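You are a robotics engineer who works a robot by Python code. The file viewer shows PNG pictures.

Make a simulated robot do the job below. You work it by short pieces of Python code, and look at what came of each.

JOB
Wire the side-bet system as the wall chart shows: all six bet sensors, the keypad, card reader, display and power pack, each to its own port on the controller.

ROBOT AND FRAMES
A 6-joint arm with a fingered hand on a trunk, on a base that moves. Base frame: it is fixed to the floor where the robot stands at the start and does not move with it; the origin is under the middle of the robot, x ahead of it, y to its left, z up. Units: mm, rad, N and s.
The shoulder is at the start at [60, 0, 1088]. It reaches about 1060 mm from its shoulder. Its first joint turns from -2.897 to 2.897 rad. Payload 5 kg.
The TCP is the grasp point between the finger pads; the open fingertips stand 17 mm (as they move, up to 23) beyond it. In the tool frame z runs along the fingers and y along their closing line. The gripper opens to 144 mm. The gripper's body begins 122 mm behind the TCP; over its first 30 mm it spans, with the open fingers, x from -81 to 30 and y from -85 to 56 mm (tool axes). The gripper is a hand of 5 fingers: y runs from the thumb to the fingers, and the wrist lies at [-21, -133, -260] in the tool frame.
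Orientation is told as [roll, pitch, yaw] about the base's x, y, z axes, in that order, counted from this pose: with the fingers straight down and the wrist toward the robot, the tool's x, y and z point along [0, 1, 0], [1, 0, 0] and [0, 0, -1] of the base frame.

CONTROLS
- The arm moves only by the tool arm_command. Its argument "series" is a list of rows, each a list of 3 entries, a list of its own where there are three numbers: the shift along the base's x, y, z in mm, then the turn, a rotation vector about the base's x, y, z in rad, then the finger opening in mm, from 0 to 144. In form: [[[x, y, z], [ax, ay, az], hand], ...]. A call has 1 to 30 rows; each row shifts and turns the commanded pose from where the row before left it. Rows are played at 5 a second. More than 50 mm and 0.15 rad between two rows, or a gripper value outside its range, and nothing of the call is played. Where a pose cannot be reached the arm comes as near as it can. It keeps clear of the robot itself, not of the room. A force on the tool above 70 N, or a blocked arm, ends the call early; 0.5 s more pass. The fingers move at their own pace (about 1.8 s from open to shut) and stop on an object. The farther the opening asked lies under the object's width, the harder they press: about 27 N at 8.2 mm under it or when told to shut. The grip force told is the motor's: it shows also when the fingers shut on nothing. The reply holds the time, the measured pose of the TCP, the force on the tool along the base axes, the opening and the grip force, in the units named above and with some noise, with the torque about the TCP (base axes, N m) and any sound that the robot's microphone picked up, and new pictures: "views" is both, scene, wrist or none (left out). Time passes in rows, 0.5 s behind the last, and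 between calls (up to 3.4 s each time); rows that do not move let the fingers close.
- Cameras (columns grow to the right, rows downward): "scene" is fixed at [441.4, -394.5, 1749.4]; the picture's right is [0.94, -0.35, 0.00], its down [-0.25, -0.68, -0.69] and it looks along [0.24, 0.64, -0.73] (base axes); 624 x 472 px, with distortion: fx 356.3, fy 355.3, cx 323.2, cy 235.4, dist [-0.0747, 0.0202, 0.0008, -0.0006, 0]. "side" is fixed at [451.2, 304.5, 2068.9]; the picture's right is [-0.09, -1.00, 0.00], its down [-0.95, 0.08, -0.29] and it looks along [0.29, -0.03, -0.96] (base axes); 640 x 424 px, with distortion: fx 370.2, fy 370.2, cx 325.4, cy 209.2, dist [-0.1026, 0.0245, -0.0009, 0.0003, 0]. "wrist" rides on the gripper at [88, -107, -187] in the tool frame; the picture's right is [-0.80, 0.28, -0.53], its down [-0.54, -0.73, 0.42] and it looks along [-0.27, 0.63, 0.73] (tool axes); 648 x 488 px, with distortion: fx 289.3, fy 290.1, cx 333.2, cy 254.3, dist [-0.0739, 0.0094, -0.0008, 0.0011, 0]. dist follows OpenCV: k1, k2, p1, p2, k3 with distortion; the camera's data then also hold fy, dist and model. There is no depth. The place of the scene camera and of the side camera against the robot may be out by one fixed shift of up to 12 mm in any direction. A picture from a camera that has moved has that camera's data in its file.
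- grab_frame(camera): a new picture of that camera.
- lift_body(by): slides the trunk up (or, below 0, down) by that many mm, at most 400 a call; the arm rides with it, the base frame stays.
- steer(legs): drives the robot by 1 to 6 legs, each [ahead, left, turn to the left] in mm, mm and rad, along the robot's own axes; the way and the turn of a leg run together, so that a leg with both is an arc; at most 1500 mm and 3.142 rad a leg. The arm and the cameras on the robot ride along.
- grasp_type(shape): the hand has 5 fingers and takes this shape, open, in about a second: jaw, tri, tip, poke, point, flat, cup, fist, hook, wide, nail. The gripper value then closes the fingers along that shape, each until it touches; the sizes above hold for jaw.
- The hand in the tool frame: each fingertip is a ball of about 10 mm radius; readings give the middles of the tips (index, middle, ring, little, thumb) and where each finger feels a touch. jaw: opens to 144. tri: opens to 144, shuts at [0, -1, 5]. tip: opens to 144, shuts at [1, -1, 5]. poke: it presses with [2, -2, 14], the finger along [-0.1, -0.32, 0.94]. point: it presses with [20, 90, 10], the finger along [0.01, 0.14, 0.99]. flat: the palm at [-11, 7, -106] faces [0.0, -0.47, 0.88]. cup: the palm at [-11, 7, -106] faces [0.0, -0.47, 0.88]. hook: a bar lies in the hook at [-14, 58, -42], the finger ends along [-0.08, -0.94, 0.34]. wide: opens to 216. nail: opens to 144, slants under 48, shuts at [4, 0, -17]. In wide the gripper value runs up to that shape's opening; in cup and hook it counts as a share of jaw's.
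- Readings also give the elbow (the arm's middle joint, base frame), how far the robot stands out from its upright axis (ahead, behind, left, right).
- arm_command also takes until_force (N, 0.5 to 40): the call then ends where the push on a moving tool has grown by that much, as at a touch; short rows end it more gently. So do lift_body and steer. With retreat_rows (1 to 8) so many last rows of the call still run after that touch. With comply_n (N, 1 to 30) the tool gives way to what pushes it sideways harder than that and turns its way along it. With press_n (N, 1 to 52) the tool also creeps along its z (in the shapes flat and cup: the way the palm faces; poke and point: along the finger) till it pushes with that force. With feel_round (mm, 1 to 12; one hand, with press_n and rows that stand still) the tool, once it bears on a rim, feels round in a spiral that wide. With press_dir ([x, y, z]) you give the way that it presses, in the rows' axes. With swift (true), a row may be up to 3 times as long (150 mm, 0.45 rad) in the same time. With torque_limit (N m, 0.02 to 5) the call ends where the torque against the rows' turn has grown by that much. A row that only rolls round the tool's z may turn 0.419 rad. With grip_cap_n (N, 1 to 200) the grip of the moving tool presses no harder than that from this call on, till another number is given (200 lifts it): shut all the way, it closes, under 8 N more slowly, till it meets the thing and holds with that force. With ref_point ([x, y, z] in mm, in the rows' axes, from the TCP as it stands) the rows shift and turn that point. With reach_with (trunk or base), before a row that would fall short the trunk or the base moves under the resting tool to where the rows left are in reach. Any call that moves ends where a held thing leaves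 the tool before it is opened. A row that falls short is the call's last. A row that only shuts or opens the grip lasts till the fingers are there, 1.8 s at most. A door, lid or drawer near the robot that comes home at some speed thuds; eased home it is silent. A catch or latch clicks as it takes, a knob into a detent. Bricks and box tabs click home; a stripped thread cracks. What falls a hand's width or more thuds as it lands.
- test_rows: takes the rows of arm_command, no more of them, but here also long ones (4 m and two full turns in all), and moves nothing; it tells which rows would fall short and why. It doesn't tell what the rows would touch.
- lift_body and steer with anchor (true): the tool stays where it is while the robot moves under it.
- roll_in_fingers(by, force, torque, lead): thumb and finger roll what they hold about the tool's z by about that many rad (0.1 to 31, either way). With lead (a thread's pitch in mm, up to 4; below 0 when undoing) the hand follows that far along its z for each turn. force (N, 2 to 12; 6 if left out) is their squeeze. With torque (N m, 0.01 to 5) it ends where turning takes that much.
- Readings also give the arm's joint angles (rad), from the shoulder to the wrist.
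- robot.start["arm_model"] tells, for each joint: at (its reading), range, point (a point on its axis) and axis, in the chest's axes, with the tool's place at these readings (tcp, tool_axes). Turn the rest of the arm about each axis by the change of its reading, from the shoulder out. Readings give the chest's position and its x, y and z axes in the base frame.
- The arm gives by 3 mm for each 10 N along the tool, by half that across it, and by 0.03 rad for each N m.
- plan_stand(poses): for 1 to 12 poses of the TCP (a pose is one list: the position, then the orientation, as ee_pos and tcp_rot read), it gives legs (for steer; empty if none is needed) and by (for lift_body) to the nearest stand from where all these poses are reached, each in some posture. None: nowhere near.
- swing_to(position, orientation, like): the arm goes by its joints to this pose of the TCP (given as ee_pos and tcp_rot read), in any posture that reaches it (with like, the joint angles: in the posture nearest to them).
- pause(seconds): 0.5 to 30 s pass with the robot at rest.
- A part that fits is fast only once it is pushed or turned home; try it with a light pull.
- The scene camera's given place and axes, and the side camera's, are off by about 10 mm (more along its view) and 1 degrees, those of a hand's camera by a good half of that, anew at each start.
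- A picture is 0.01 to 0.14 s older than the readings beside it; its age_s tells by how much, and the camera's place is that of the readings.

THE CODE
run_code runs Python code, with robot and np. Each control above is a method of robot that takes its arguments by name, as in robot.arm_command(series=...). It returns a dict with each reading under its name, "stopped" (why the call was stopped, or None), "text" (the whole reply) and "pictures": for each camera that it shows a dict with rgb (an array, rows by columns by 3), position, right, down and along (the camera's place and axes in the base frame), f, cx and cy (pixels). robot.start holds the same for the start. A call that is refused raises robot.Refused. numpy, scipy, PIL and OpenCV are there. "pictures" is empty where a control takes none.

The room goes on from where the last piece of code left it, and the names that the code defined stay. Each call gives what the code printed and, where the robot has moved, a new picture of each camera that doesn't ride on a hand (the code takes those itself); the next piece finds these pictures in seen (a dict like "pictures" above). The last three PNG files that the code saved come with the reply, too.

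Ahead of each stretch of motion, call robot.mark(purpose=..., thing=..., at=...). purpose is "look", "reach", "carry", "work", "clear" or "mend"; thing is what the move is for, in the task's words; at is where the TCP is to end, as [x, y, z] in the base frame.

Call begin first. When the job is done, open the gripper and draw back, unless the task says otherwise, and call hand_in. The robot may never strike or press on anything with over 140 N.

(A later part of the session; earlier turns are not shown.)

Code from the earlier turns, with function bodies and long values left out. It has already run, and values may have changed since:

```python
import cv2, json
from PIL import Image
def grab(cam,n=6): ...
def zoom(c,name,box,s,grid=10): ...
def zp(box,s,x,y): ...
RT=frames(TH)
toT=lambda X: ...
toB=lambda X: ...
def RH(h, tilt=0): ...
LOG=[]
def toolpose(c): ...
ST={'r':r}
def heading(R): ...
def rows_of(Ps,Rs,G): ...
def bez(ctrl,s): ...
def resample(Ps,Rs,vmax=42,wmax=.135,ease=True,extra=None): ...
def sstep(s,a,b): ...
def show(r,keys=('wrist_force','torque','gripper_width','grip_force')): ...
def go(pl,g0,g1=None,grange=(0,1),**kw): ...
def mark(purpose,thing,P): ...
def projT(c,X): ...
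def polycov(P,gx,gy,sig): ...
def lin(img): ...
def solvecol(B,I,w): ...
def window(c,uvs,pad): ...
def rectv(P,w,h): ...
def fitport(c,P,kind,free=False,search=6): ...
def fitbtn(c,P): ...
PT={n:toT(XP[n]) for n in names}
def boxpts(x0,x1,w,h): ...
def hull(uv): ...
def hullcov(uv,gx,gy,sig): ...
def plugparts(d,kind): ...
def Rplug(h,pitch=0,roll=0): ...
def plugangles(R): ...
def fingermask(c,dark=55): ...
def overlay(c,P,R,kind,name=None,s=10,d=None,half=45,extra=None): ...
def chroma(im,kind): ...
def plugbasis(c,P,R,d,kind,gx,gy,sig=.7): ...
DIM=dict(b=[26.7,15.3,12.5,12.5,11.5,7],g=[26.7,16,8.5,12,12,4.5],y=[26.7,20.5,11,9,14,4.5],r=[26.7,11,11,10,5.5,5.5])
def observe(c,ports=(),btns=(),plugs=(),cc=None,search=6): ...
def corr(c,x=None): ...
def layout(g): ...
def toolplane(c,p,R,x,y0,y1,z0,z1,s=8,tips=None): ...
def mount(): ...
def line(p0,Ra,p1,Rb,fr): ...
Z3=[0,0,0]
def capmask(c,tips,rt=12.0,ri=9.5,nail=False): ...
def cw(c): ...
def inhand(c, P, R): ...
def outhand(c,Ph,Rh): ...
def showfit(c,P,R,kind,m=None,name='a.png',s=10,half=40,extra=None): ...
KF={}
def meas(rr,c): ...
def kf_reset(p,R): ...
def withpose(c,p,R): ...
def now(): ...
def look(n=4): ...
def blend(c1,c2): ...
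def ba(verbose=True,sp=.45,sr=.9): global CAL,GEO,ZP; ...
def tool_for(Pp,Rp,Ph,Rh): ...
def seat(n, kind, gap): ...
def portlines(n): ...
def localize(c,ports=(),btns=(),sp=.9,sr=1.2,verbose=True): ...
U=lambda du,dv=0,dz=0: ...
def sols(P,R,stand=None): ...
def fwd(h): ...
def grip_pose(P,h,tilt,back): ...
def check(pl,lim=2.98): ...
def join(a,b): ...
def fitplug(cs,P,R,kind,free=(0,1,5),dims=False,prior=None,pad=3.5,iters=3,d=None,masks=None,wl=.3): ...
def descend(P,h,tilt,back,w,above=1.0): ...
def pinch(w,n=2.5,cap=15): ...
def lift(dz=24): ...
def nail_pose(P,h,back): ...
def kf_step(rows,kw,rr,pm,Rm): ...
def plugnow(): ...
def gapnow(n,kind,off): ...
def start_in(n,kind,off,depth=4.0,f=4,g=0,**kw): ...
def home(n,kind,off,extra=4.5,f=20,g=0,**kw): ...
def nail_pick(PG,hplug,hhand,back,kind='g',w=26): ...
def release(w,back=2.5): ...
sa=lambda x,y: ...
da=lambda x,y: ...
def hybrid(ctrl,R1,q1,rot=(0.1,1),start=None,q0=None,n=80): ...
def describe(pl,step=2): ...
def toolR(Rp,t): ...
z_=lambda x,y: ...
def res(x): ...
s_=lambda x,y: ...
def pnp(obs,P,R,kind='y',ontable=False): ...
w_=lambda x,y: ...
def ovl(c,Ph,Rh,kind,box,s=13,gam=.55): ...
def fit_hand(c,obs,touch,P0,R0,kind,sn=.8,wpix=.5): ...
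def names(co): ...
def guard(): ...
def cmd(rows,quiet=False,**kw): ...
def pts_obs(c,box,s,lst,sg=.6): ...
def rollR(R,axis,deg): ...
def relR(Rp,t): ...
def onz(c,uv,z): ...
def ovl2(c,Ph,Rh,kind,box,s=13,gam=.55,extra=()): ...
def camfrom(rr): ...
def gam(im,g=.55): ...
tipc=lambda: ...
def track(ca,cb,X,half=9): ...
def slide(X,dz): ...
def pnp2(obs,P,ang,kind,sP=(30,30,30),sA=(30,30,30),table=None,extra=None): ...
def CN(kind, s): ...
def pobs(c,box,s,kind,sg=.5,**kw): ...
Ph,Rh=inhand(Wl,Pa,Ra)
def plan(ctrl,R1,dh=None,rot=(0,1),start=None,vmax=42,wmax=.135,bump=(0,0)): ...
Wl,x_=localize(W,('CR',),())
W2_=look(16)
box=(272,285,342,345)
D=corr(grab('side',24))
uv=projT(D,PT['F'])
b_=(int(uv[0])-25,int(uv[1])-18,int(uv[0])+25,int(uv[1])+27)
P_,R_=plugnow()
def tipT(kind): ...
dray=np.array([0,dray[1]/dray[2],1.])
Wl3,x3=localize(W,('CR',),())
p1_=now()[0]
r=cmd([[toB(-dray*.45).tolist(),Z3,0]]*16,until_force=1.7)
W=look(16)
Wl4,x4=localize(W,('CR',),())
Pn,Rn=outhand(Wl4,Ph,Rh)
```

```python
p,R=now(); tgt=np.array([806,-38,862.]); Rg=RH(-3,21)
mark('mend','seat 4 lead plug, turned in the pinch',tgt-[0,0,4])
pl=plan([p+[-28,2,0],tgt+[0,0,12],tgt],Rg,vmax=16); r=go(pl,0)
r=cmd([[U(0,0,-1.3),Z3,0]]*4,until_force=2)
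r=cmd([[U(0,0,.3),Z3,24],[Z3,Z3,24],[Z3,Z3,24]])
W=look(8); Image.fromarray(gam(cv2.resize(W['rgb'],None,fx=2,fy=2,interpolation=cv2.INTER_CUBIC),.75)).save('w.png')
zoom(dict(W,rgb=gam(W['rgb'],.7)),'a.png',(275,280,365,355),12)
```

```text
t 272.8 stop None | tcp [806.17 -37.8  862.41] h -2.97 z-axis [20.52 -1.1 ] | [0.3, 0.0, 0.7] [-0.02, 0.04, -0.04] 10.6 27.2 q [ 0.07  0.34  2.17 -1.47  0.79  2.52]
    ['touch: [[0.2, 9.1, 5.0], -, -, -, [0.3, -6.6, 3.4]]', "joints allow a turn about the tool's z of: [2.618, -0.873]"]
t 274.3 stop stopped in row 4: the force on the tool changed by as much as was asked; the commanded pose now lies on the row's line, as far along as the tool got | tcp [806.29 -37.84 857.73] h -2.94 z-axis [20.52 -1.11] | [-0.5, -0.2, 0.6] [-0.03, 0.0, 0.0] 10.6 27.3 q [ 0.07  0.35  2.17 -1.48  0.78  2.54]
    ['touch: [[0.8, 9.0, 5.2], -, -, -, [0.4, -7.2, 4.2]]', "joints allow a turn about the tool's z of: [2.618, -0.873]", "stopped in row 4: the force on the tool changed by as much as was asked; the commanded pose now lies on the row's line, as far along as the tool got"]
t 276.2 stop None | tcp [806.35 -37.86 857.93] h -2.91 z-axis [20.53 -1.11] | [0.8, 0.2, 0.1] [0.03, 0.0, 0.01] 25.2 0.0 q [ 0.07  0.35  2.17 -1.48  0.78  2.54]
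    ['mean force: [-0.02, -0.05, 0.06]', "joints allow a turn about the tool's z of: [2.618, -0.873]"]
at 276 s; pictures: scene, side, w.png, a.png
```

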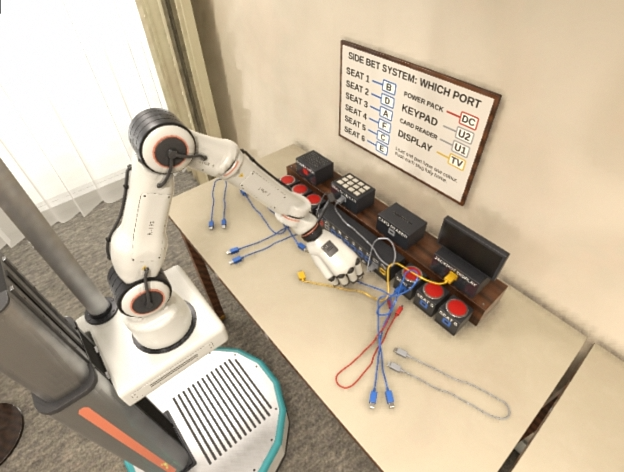

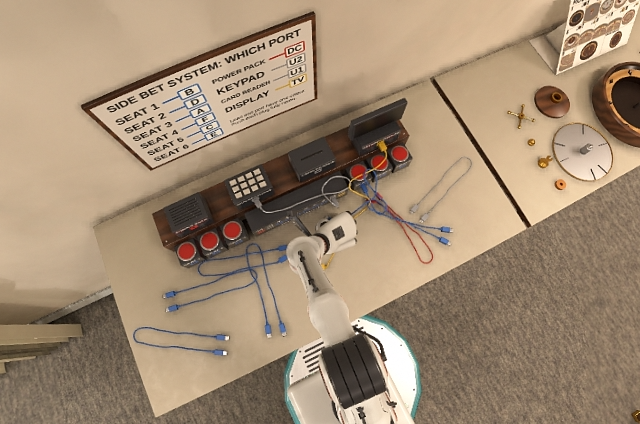

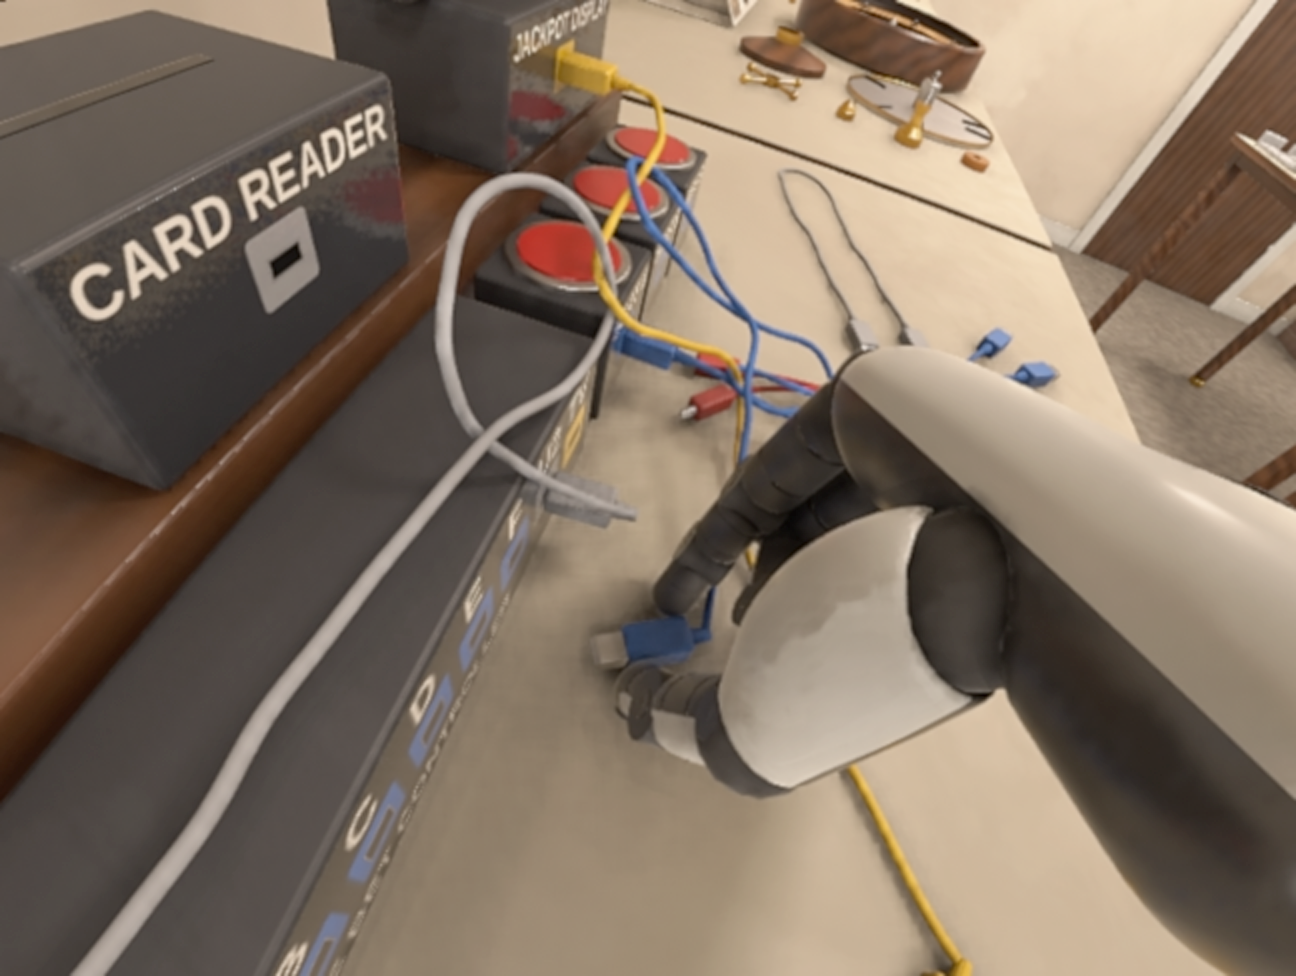

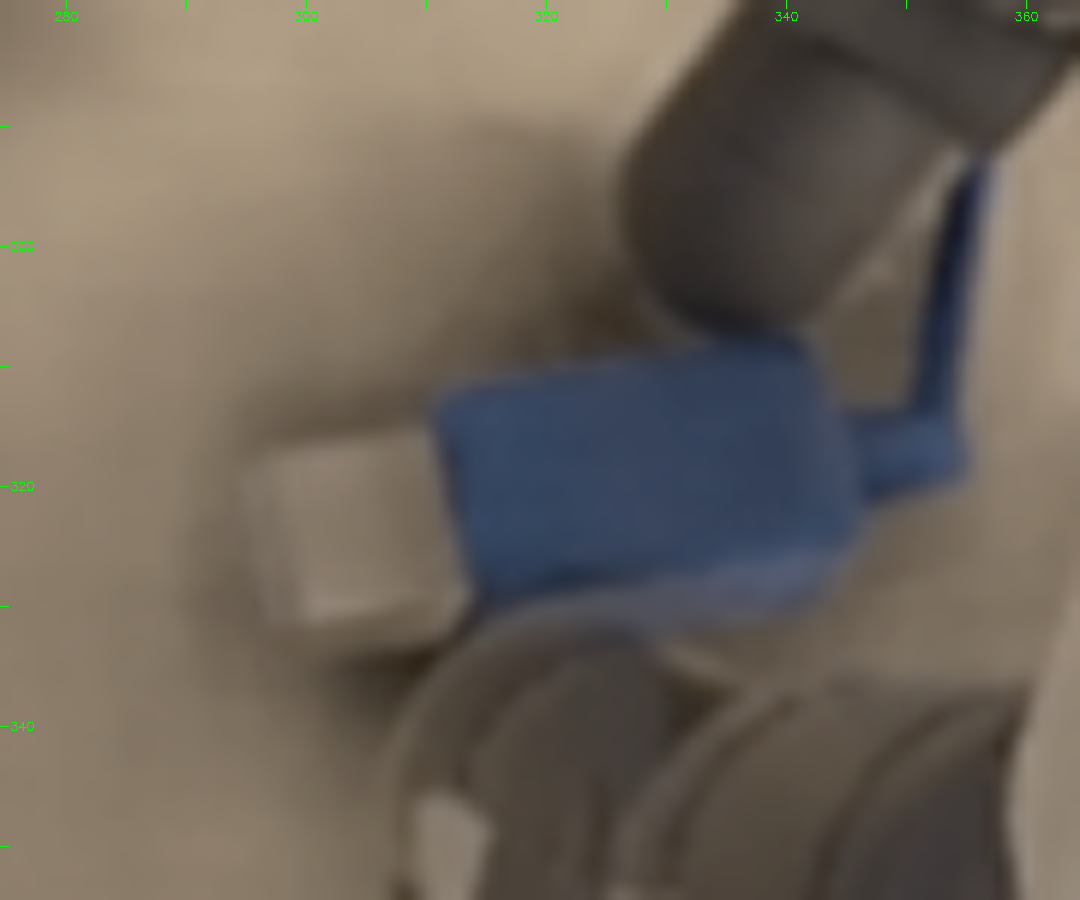

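```python
Wl,x_=localize(W,('CR','E','D','C'),())
o1=pobs(Wl,(275,280),12,'b',bfxu=(428,392),brxu=(812,332),brnu=(845,555),bfnu=(478,603),brnd=(805,605),rel=(962,448),tfxu=(250,448),tfnu=(285,628))
Pa,Ra,f_=pnp2([o1],onz(Wl,(328,319),850),(28,0,0),'b',table=.4); print(Pa,plugangles(Ra),f_.round(1))
m=capmask(W,ST['r']['fingertips'],12,9)
Pa2,Ra2,_,q_=fitplug(Wl,np.r_[Pa[:2],850],Rplug(plugangles(Ra)[0]),'b',masks=[m],iters=2); print(Pa2,plugangles(Ra2),q_)
Image.fromarray(np.hstack([overlay(Wl,Pa,Ra,'b',s=9,half=40),overlay(Wl,Pa2,Ra2,'b',s=9,half=40)])).save('a.png')
p,R=toolpose(Wl['raw']); ft=np.array(ST['r']['fingertips']); print('index',Ra.T@(p+R@ft[0]-Pa),'thumb',Ra.T@(p+R@ft[4]-Pa))
```

```text
loc [ 0.38 -0.21  1.63  0.01 -0.15 -0.05] {'CR': [-0.0, -0.1], 'E': [-0.1, 0.6], 'D': [0.1, -0.1], 'C': [0.0, -0.2]}
[809.56 -39.11 851.1 ] [27.5  -1.37 -6.43] [ 1.2 -0.9 -0.8  0.7  2.1 -0.3 -0.2  1.6  1.5 -0.6 -2.8  0.3  0.1  0.6 -1.2 -1.   0.   0.1  0.  -0.  -0.  -0.2  0. ]
[809.04 -39.53 850.  ] [28.19 -0.    0.  ] 0.8763533326808667
index [-10.05 -19.13   0.98] thumb [10.01 20.54  6.56]
at 276 s; pictures: a.png
```

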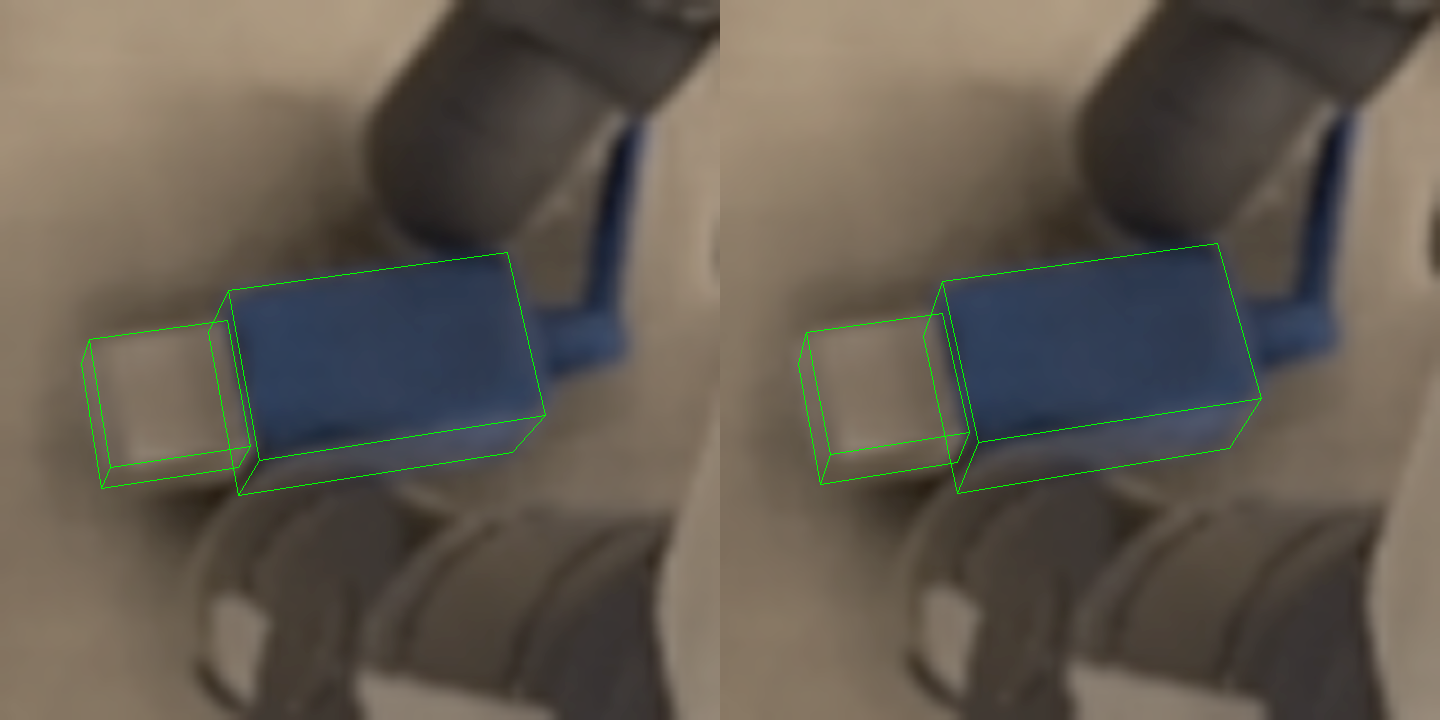

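```python
Pb=Pa2-x_[:3]; hb=28.0
pg,Rg=grip_pose(Pb,hb,20,4.5); p,R=now(); print(pg,p)
mark('mend','seat 4 lead plug',pg)
Ps,Rs,_=line(p,R,np.r_[pg[:2],858.8],Rg,[.25,.5,.75,1]); Ps[1:,2]=859.3; Ps[-1,2]=858.6
r=cmd(rows_of(Ps,Rs,[25]*5))
Wa=look(6); m=capmask(Wa,ST['r']['fingertips'],12,9)
Pc,Rc,_,q_=fitplug(Wa,np.r_[Pb[:2],850],Rplug(hb),'b',masks=[m],iters=2); print(Pc,plugangles(Rc),q_,inhand(Wa,Pc,Rc)[0])
showfit(Wa,Pc,Rc,'b',m,name='a.png',s=12,half=36)
```

```text
[803.37 -44.05 857.6 ] [806.35 -37.86 857.93]
t 277.6 stop None | tcp [803.23 -44.23 859.01] h 28.00 z-axis [17.32  9.2 ] | [0.1, -0.8, 0.2] [-0.04, 0.0, -0.02] 25.0 0.1 q [ 0.29  0.26  2.3  -2.09  0.31  2.78]
    ["joints allow a turn about the tool's z of: [0.0, 0.0]"]
[809.21 -43.52 850.  ] [46.36 -0.    0.  ] 0.8892665084645497 [ 2.36  2.03 10.88]
at 278 s; pictures: scene, side, a.png
```

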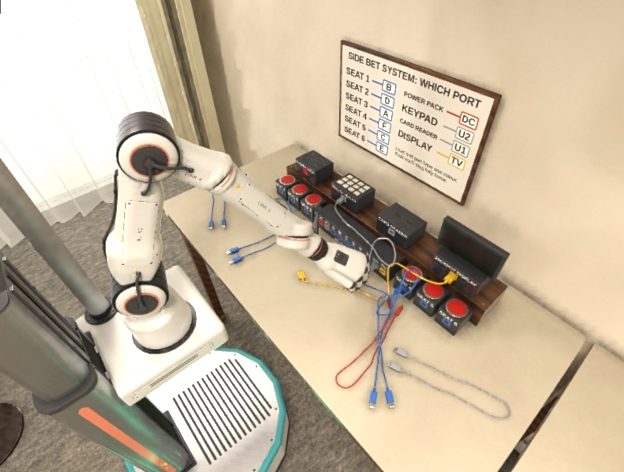

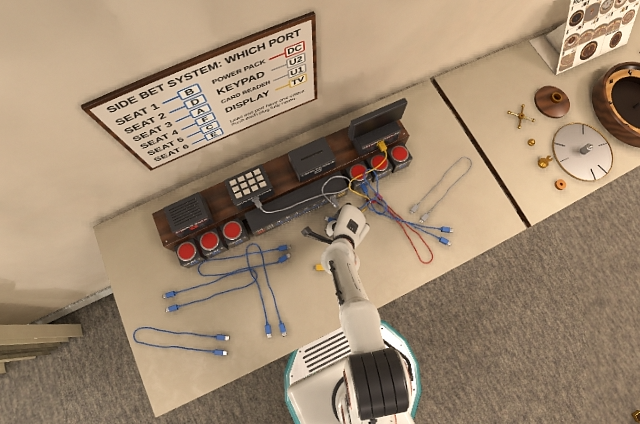

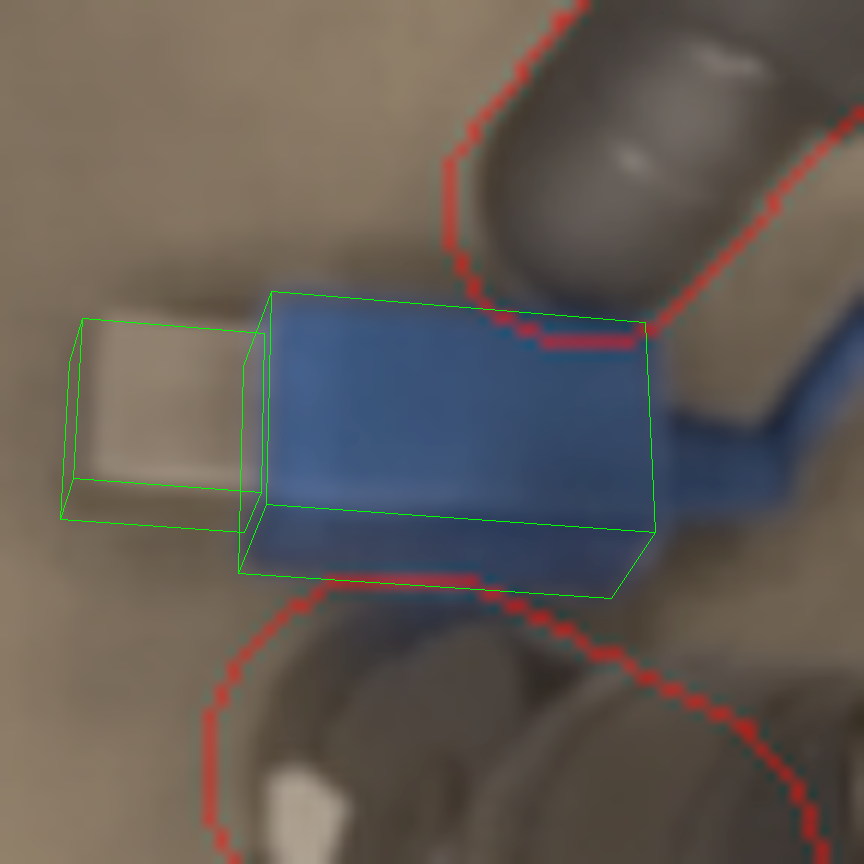

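```python
Wa=look(6); m=capmask(Wa,ST['r']['fingertips'],12,9)
Pc,Rc,_,q_=fitplug(Wa,Pc,Rc,'b',masks=[m],iters=2); print(Pc,plugangles(Rc),q_)
p,R=toolpose(Wa['raw']); ft=np.array(ST['r']['fingertips']); print('index',Rc.T@(p+R@ft[0]-Pc),'thumb',Rc.T@(p+R@ft[4]-Pc))
for t in (5,10,15,20,25):
    print(t,{hh:[s_[3:].round(2).tolist() for s_ in sols(np.array([805,-47,858.]),RH(hh,t))] for hh in (35,45,55,65,75)})
Image.fromarray(gam(cv2.resize(Wa['rgb'],None,fx=2,fy=2,interpolation=cv2.INTER_CUBIC),.75)).save('w.png')
S=corr(grab('scene',8)); zoom(S,'s.png',(320,230,440,330),9)
```

```text
[809.21 -43.52 850.  ] [46.33 -0.    0.  ] 0.8944774040468795
index [ -9.84 -17.56   3.29] thumb [ 4.04 24.72  5.66]
5 {35: [[-1.39, 0.44, 1.82]], 45: [[-1.45, 0.28, 1.77]], 55: [[-1.48, 0.11, 1.7]], 65: [[1.31, 0.05, -1.25]], 75: [[1.3, 0.21, -1.49]]}
10 {35: [[-1.56, 0.33, 2.05]], 45: [[-1.73, 0.17, 2.12]], 55: [], 65: [[1.56, 0.17, -1.54]], 75: [[1.31, 0.32, -1.56]]}
15 {35: [[-1.89, 0.25, 2.45]], 45: [], 55: [[2.12, 0.14, -1.9]], 65: [[1.58, 0.28, -1.61]], 75: [[1.31, 0.44, -1.59]]}
20 {35: [], 45: [[2.82, 0.17, -2.41]], 55: [[1.99, 0.26, -1.82]], 65: [[1.57, 0.4, -1.65]], 75: [[1.29, 0.55, -1.62]]}
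25 {35: [], 45: [[2.49, 0.28, -2.13]], 55: [[1.92, 0.38, -1.8]], 65: [[1.55, 0.51, -1.68]], 75: [[1.27, 0.66, -1.64]]}
at 278 s; pictures: w.png, s.png
```

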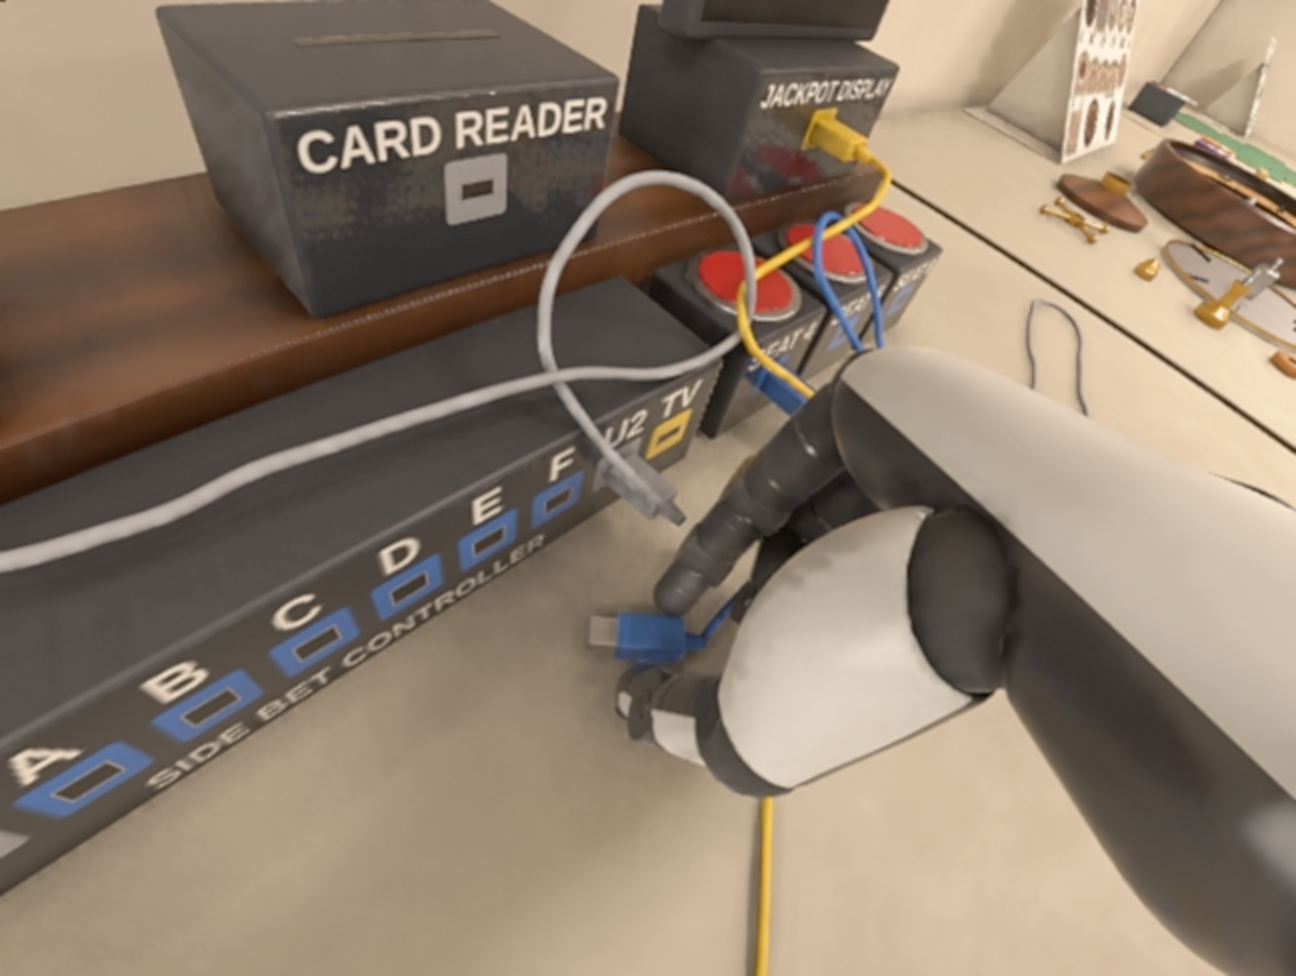

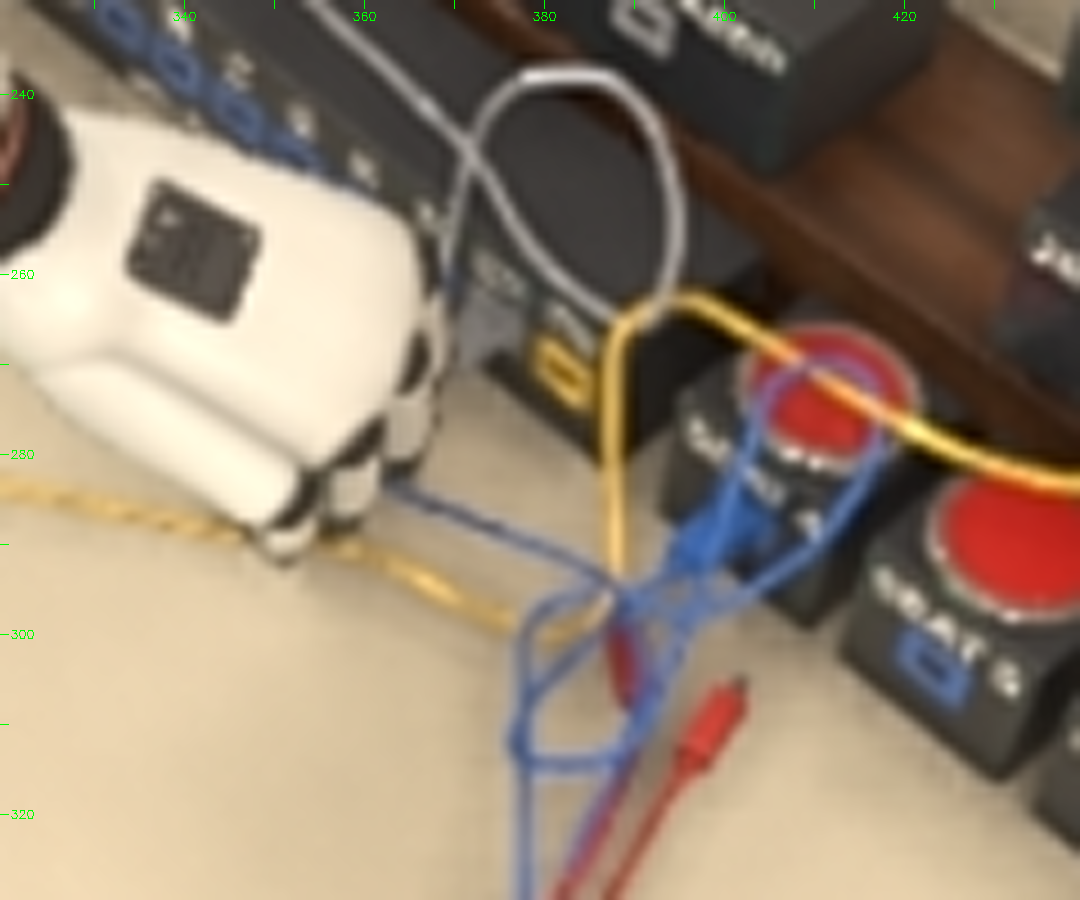

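```python
p,R=now(); it=np.array([.6,22.6,5.6]); Ic=p+R@it
Rg=RH(50,8); fr=np.array([0,.2,.45,.7,.9,1]); Rs=line(p,R,p,Rg,fr[1:])[1]
Ps=np.array([Ic+fwd(46)*3.5*f_+[0,0,.4*np.sin(np.pi*f_)-.5*f_]-R_@(it-[0,3.5*f_,0]) for f_,R_ in zip(fr,Rs)])
print(check((Ps,Rs,fr)),Ps.round(1))
r=cmd(rows_of(Ps,Rs,25-7*fr))
Wa=look(6); m=capmask(Wa,ST['r']['fingertips'],12,9)
Pc,Rc,_,q_=fitplug(Wa,Pc,Rplug(50),'b',masks=[m],iters=3); print(Pc,plugangles(Rc),q_,inhand(Wa,Pc,Rc)[0])
p,R=toolpose(Wa['raw']); ft=np.array(ST['r']['fingertips']); print('index',Rc.T@(p+R@ft[0]-Pc),'thumb',Rc.T@(p+R@ft[4]-Pc))
showfit(Wa,Pc,Rc,'b',m,name='a.png',s=12,half=36)
```

```text
rows 5 maxerr 0.0 max dq 0.23 qmax [ 0.34  0.28  2.3  -1.65  0.31  2.78] qmin [ 0.29  0.26  2.21 -2.09  0.12  1.96] end [ 0.34  0.28  2.21 -1.65  0.12  1.96]
True [[803.2 -44.2 859. ]
 [802.9 -45.2 859.1]
 [802.6 -46.5 859.2]
 [802.6 -47.8 859.1]
 [802.8 -48.8 859. ]
 [802.9 -49.3 858.9]]
t 279.1 stop None | tcp [803.2  -49.19 859.15] h 49.99 z-axis [5.17 6.1 ] | [-2.4, 0.1, 0.7] [-0.01, -0.02, -0.01] 17.9 0.0 q [ 0.34  0.28  2.22 -1.68  0.12  1.99]
    ['touch: [[-0.9, 41.2, -18.2], -, -, -, -]', "joints allow a turn about the tool's z of: [3.491, 0.0]"]
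[805.46 -44.73 850.  ] [62.79 -0.    0.  ] 0.9533899742820128 [ 3.14 -1.07 10.23]
index [ -7.85 -17.87   3.68] thumb [ 1.01 20.42  5.55]
at 279 s; pictures: scene, side, a.png
```

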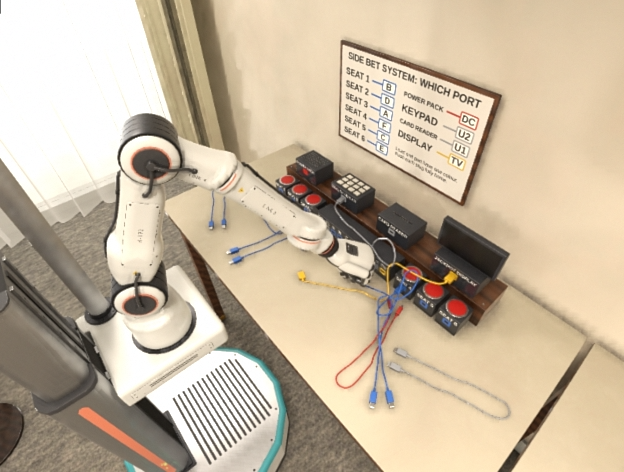

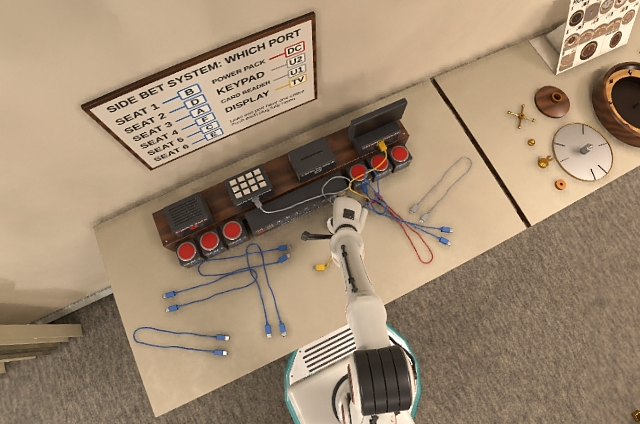

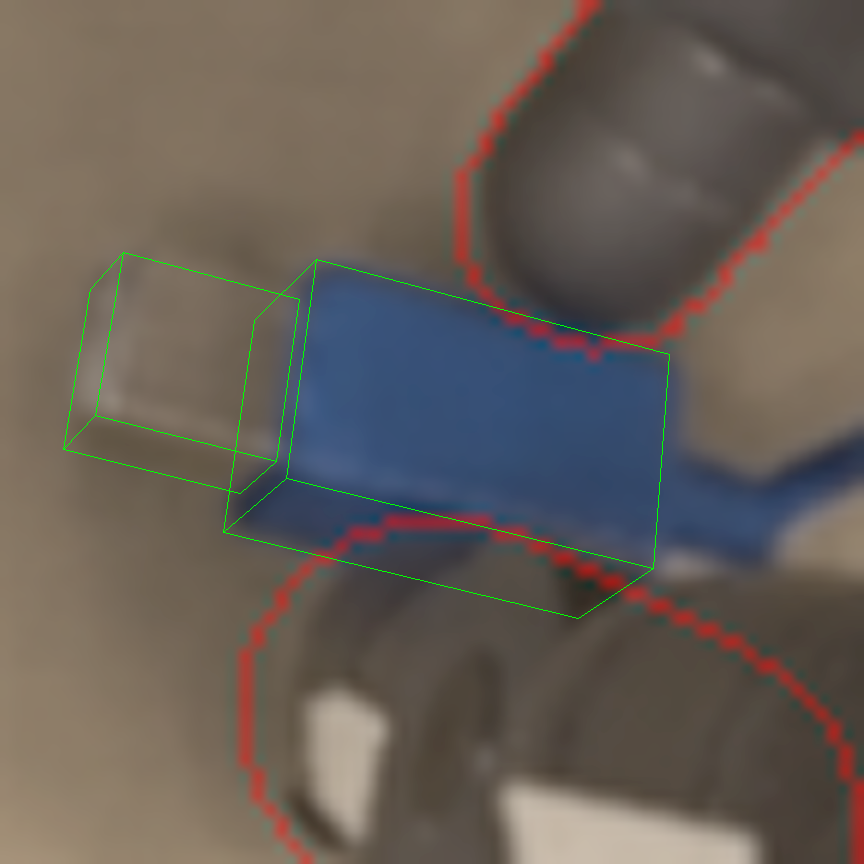

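```python
r=cmd([[U(-.6,.5,-1.1),Z3,18],[Z3,Z3,0],[Z3,Z3,0],[Z3,Z3,0]],grip_cap_n=200); print(r['fingertips'])
W=look(12); Wg=W; Wl,x_=localize(W,('CR','A','B','C','D','E','F'),())
m=capmask(W,ST['r']['fingertips'],12,9)
Pa,Ra,_,q_=fitplug(Wl,np.r_[Pc[:2],850.3],Rplug(58),'b',masks=[m],iters=3); print(Pa,plugangles(Ra),q_,inhand(Wl,Pa,Ra)[0])
showfit(Wl,Pa,Ra,'b',m,name='b.png',s=12,half=36); zoom(dict(W,rgb=gam(W['rgb'],.7)),'a.png',(282,292,352,347),16)
```

```text
t 281.0 stop None | tcp [802.6  -48.72 858.15] h 49.96 z-axis [5.2 6.1] | [0.6, -0.6, -0.5] [0.02, -0.02, 0.01] 10.6 26.5 q [ 0.34  0.28  2.22 -1.69  0.12  2.  ]
    ['mean force: [-0.01, 0.21, 0.13]', 'touch: [[0.8, 8.1, 4.5], -, -, -, [2.5, -7.9, 4.2]]', "joints allow a turn about the tool's z of: [3.491, 0.0]"]
[[3.1, 15.3, 6.0], [-11.6, -4.2, -79.1], [-35.6, -9.0, -88.8], [-50.9, -8.9, -97.6], [1.0, -15.7, 3.6]]
loc [-0.28  0.58  0.78  0.81 -0.17 -0.84] {'CR': [0.2, 0.2], 'A': [-0.2, -0.2], 'B': [-0.0, -0.1], 'C': [-0.1, -0.1], 'D': [0.1, 0.1], 'E': [-0.0, 0.1], 'F': [0.1, 0.2]}
[804.75 -44.57 850.3 ] [58.69 -0.    0.  ] 1.0321075345857191 [ 3.05 -0.5   9.34]
at 281 s; pictures: scene, side, b.png, a.png
```

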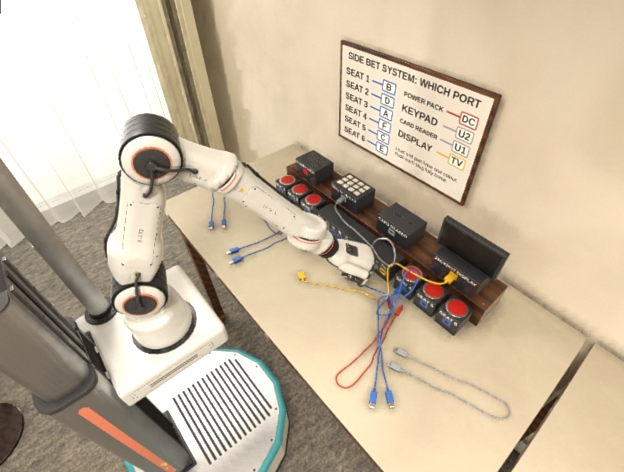

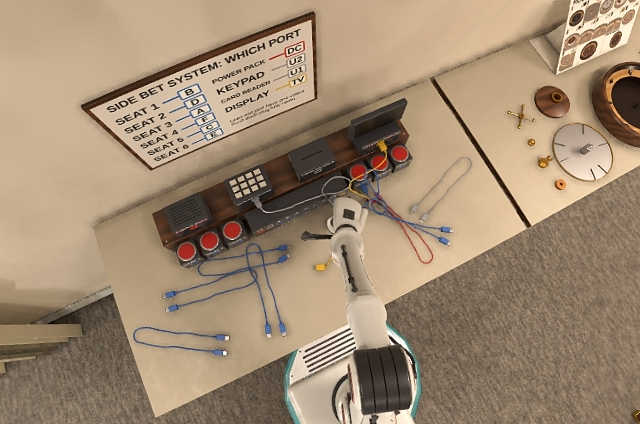

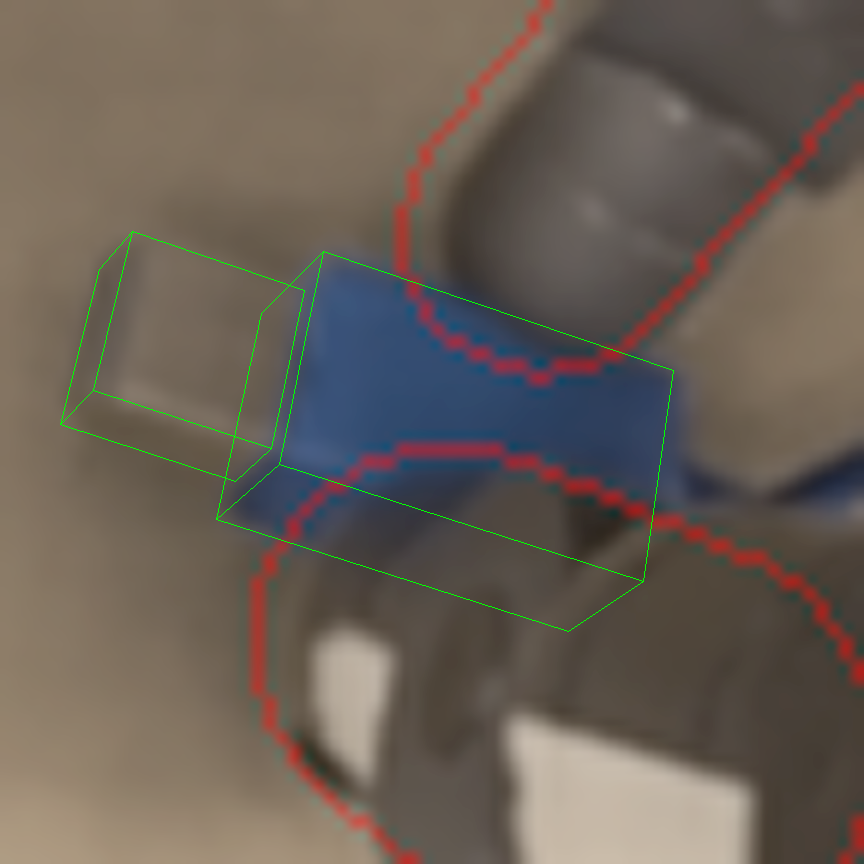

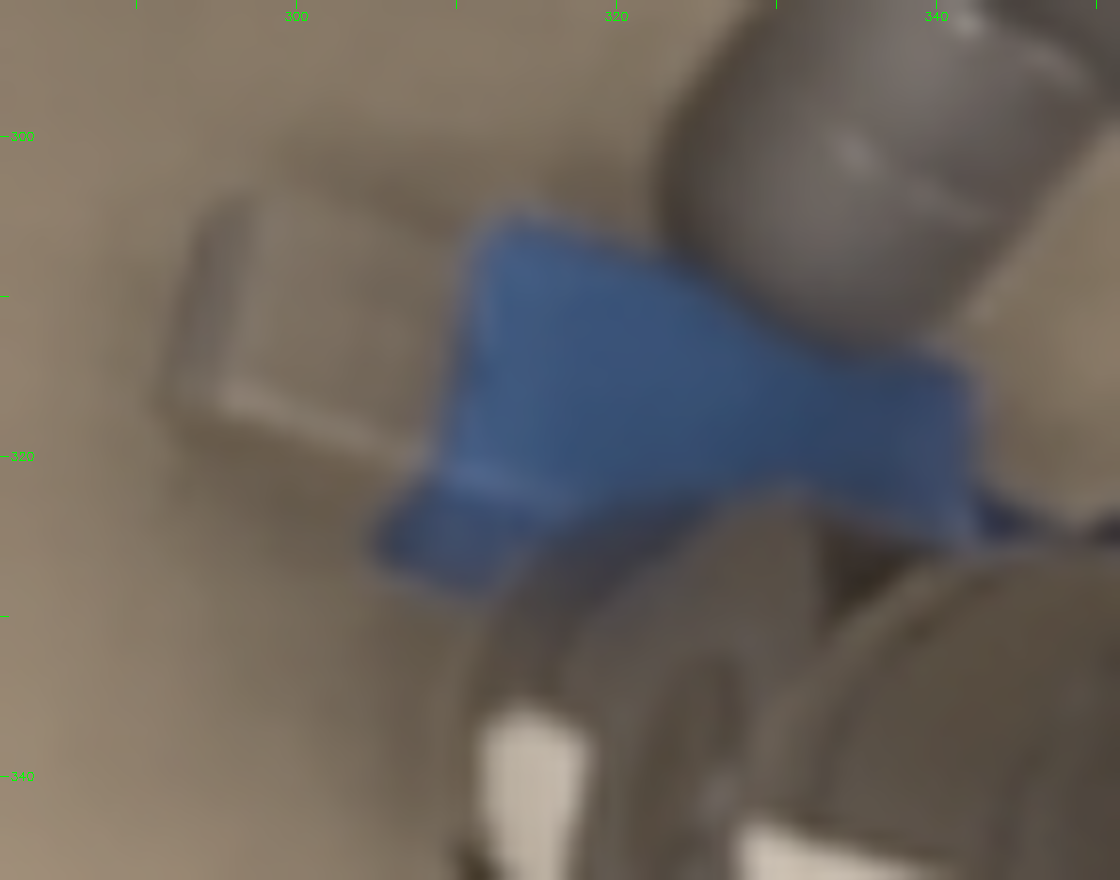

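```python
o1=pobs(Wl,(282,292),16,'b',bfxu=(495,198),brxu=(985,366),bfnu=(440,472),bfnd=(360,550))
o1=(o1[0],o1[1]+[(23.3,5.75,3.5),(23.3,-5.75,3.5)],o1[2]+[zp((282,292),16,213,400),zp((282,292),16,262,180)],.5)
Pa3,Ra3,f_=pnp2([o1],Pa,(58.7,0,0),'b',sP=(9,9,.01),sA=(10,.01,.01)); print(Pa3,plugangles(Ra3),f_.round(1))
Pa4,Ra4,f_=pnp2([o1],Pa,(58.7,0,0),'b',sP=(9,9,.01),sA=(10,10,10)); print(Pa4,plugangles(Ra4),f_.round(1))
Pm=(Pa+Pa3)/2; hm=(plugangles(Ra)[0]+plugangles(Ra3)[0])/2
Ph,Rh=inhand(Wl,Pm,Rplug(hm)); print(Ph,Ph+Rh@[25.65,0,0])
zpick=KF['p'][2]; xpick=x_[:3]+KF['true'][0]-KF['p']; print('map-KF',xpick); nlog=len(LOG)
pt,Rt_=tool_for(seat('F','b',14)-xpick,np.eye(3),Ph,Rh); p,R=now(); print(pt,heading(Rt_))
pl=plan([p+[-8,6,12],pt+[-30,4,2],pt],Rt_,rot=(.05,.85),vmax=14,bump=(0,-5)); ok=check(pl); describe(pl,2)
```

```text
[805.11 -44.72 850.3 ] [58.11 -0.   -0.  ] [ 0.2 -0.2 -2.9 -0.6 -0.6  0.9 -1.1  0.4  2.5 -0.9  2.9  0.4  0.  -0.   0.  -0.1 -0.  -0. ]
[805.   -45.14 850.3 ] [56.08 -5.1  -1.65] [ 0.  -0.1 -1.5 -0.6 -2.4  0.7 -0.1  0.3  1.3 -1.   2.8  0.6  0.  -0.1  0.  -0.3 -0.5 -0.2]
[ 3.11 -0.31  9.35] [28.22 -4.12 12.93]
map-KF [-0.28  0.52  0.96]
[827.57 -42.8  886.3 ] -8.531147442719822
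rows 11 maxerr 0.0 max dq 0.16 qmax [ 0.34  0.45  2.22 -1.15  1.11  2.  ] qmin [ 0.06  0.26  1.86 -1.69  0.12  1.74] end [ 0.06  0.45  1.86 -1.15  1.11  1.96]
0 [803. -49. 858.] h 50 lean 8 wrist [ 664.   -7. 1113.] cam [ 759.   67. 1055.] [ 0.34  0.28  2.22 -1.69  0.12  2.  ]
2 [799. -45. 867.] h 43 lean 6 wrist [ 672.   18. 1123.] cam [ 774.   79. 1062.] [ 0.27  0.26  2.21 -1.43  0.28  1.78]
4 [799. -43. 873.] h 29 lean 4 wrist [ 703.   56. 1131.] cam [ 814.   88. 1065.] [ 0.17  0.29  2.14 -1.29  0.59  1.74]
6 [801. -42. 878.] h 14 lean 3 wrist [ 734.   79. 1136.] cam [ 850.   81. 1070.] [ 0.11  0.34  2.05 -1.21  0.83  1.79]
8 [806. -41. 883.] h -1 lean 6 wrist [ 760.   93. 1139.] cam [ 875.   65. 1078.] [ 0.08  0.39  1.97 -1.17  1.01  1.91]
10 [823. -42. 886.] h -9 lean 8 wrist [ 786.   98. 1141.] cam [ 898.   55. 1084.] [ 0.06  0.44  1.88 -1.15  1.11  1.96]
11 [828. -43. 886.] h -9 lean 8 wrist [ 790.   98. 1141.] cam [ 903.   55. 1084.] [ 0.06  0.45  1.86 -1.15  1.11  1.96]
at 281 s; pictures: none, as the robot has not moved
```

```python
mark('carry','seat 4 lead to controller port F',pt)
r=go(pl,0); print(r['fingertips'])
W=look(12); Wl,x_=localize(W,('CR',),())
box=(278,285,352,345)
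Image.fromarray(np.hstack([ovl2(Wg,Ph,Rh,'b',box,10,.7),ovl2(Wl,Ph,Rh,'b',box,10,.7,extra=portlines('F'))])).save('a.png')
Image.fromarray(gam(cv2.resize(W['rgb'],None,fx=2,fy=2,interpolation=cv2.INTER_CUBIC),.75)).save('w.png')
print('map-KF',x_[:3]+KF['true'][0]-KF['p'],'KF-deadreck',KF['p']-pt)
Pn,Rn=outhand(Wl,Ph,Rh); print('model tip - port',Pn+Rn@[25.65,0,0]-PT['F'])
```

```text
t 283.7 stop None | tcp [827.91 -42.83 886.23] h -8.53 z-axis [ 7.97 -1.3 ] | [0.3, 0.8, 0.3] [-0.04, 0.0, 0.01] 10.6 27.3 q [ 0.06  0.46  1.86 -1.15  1.12  1.95]
    ['touch: [[1.6, 8.0, 5.3], -, -, -, [2.3, -8.0, 4.1]]', "joints allow a turn about the tool's z of: [2.443, -1.047]"]
[[3.1, 15.3, 6.0], [-12.1, -3.0, -82.8], [-35.7, -6.1, -92.8], [-52.1, -6.9, -99.8], [1.0, -15.7, 3.6]]
loc [ 0.08  0.05 -0.01 -0.01  0.01  0.01] {'CR': [-0.0, 0.0]}
map-KF [ 0.7  -0.01 -0.13] KF-deadreck [ 0.34 -0.03 -0.07]
model tip - port [-12.7   -0.58  -1.21]
at 284 s; pictures: scene, side, a.png, w.png
```

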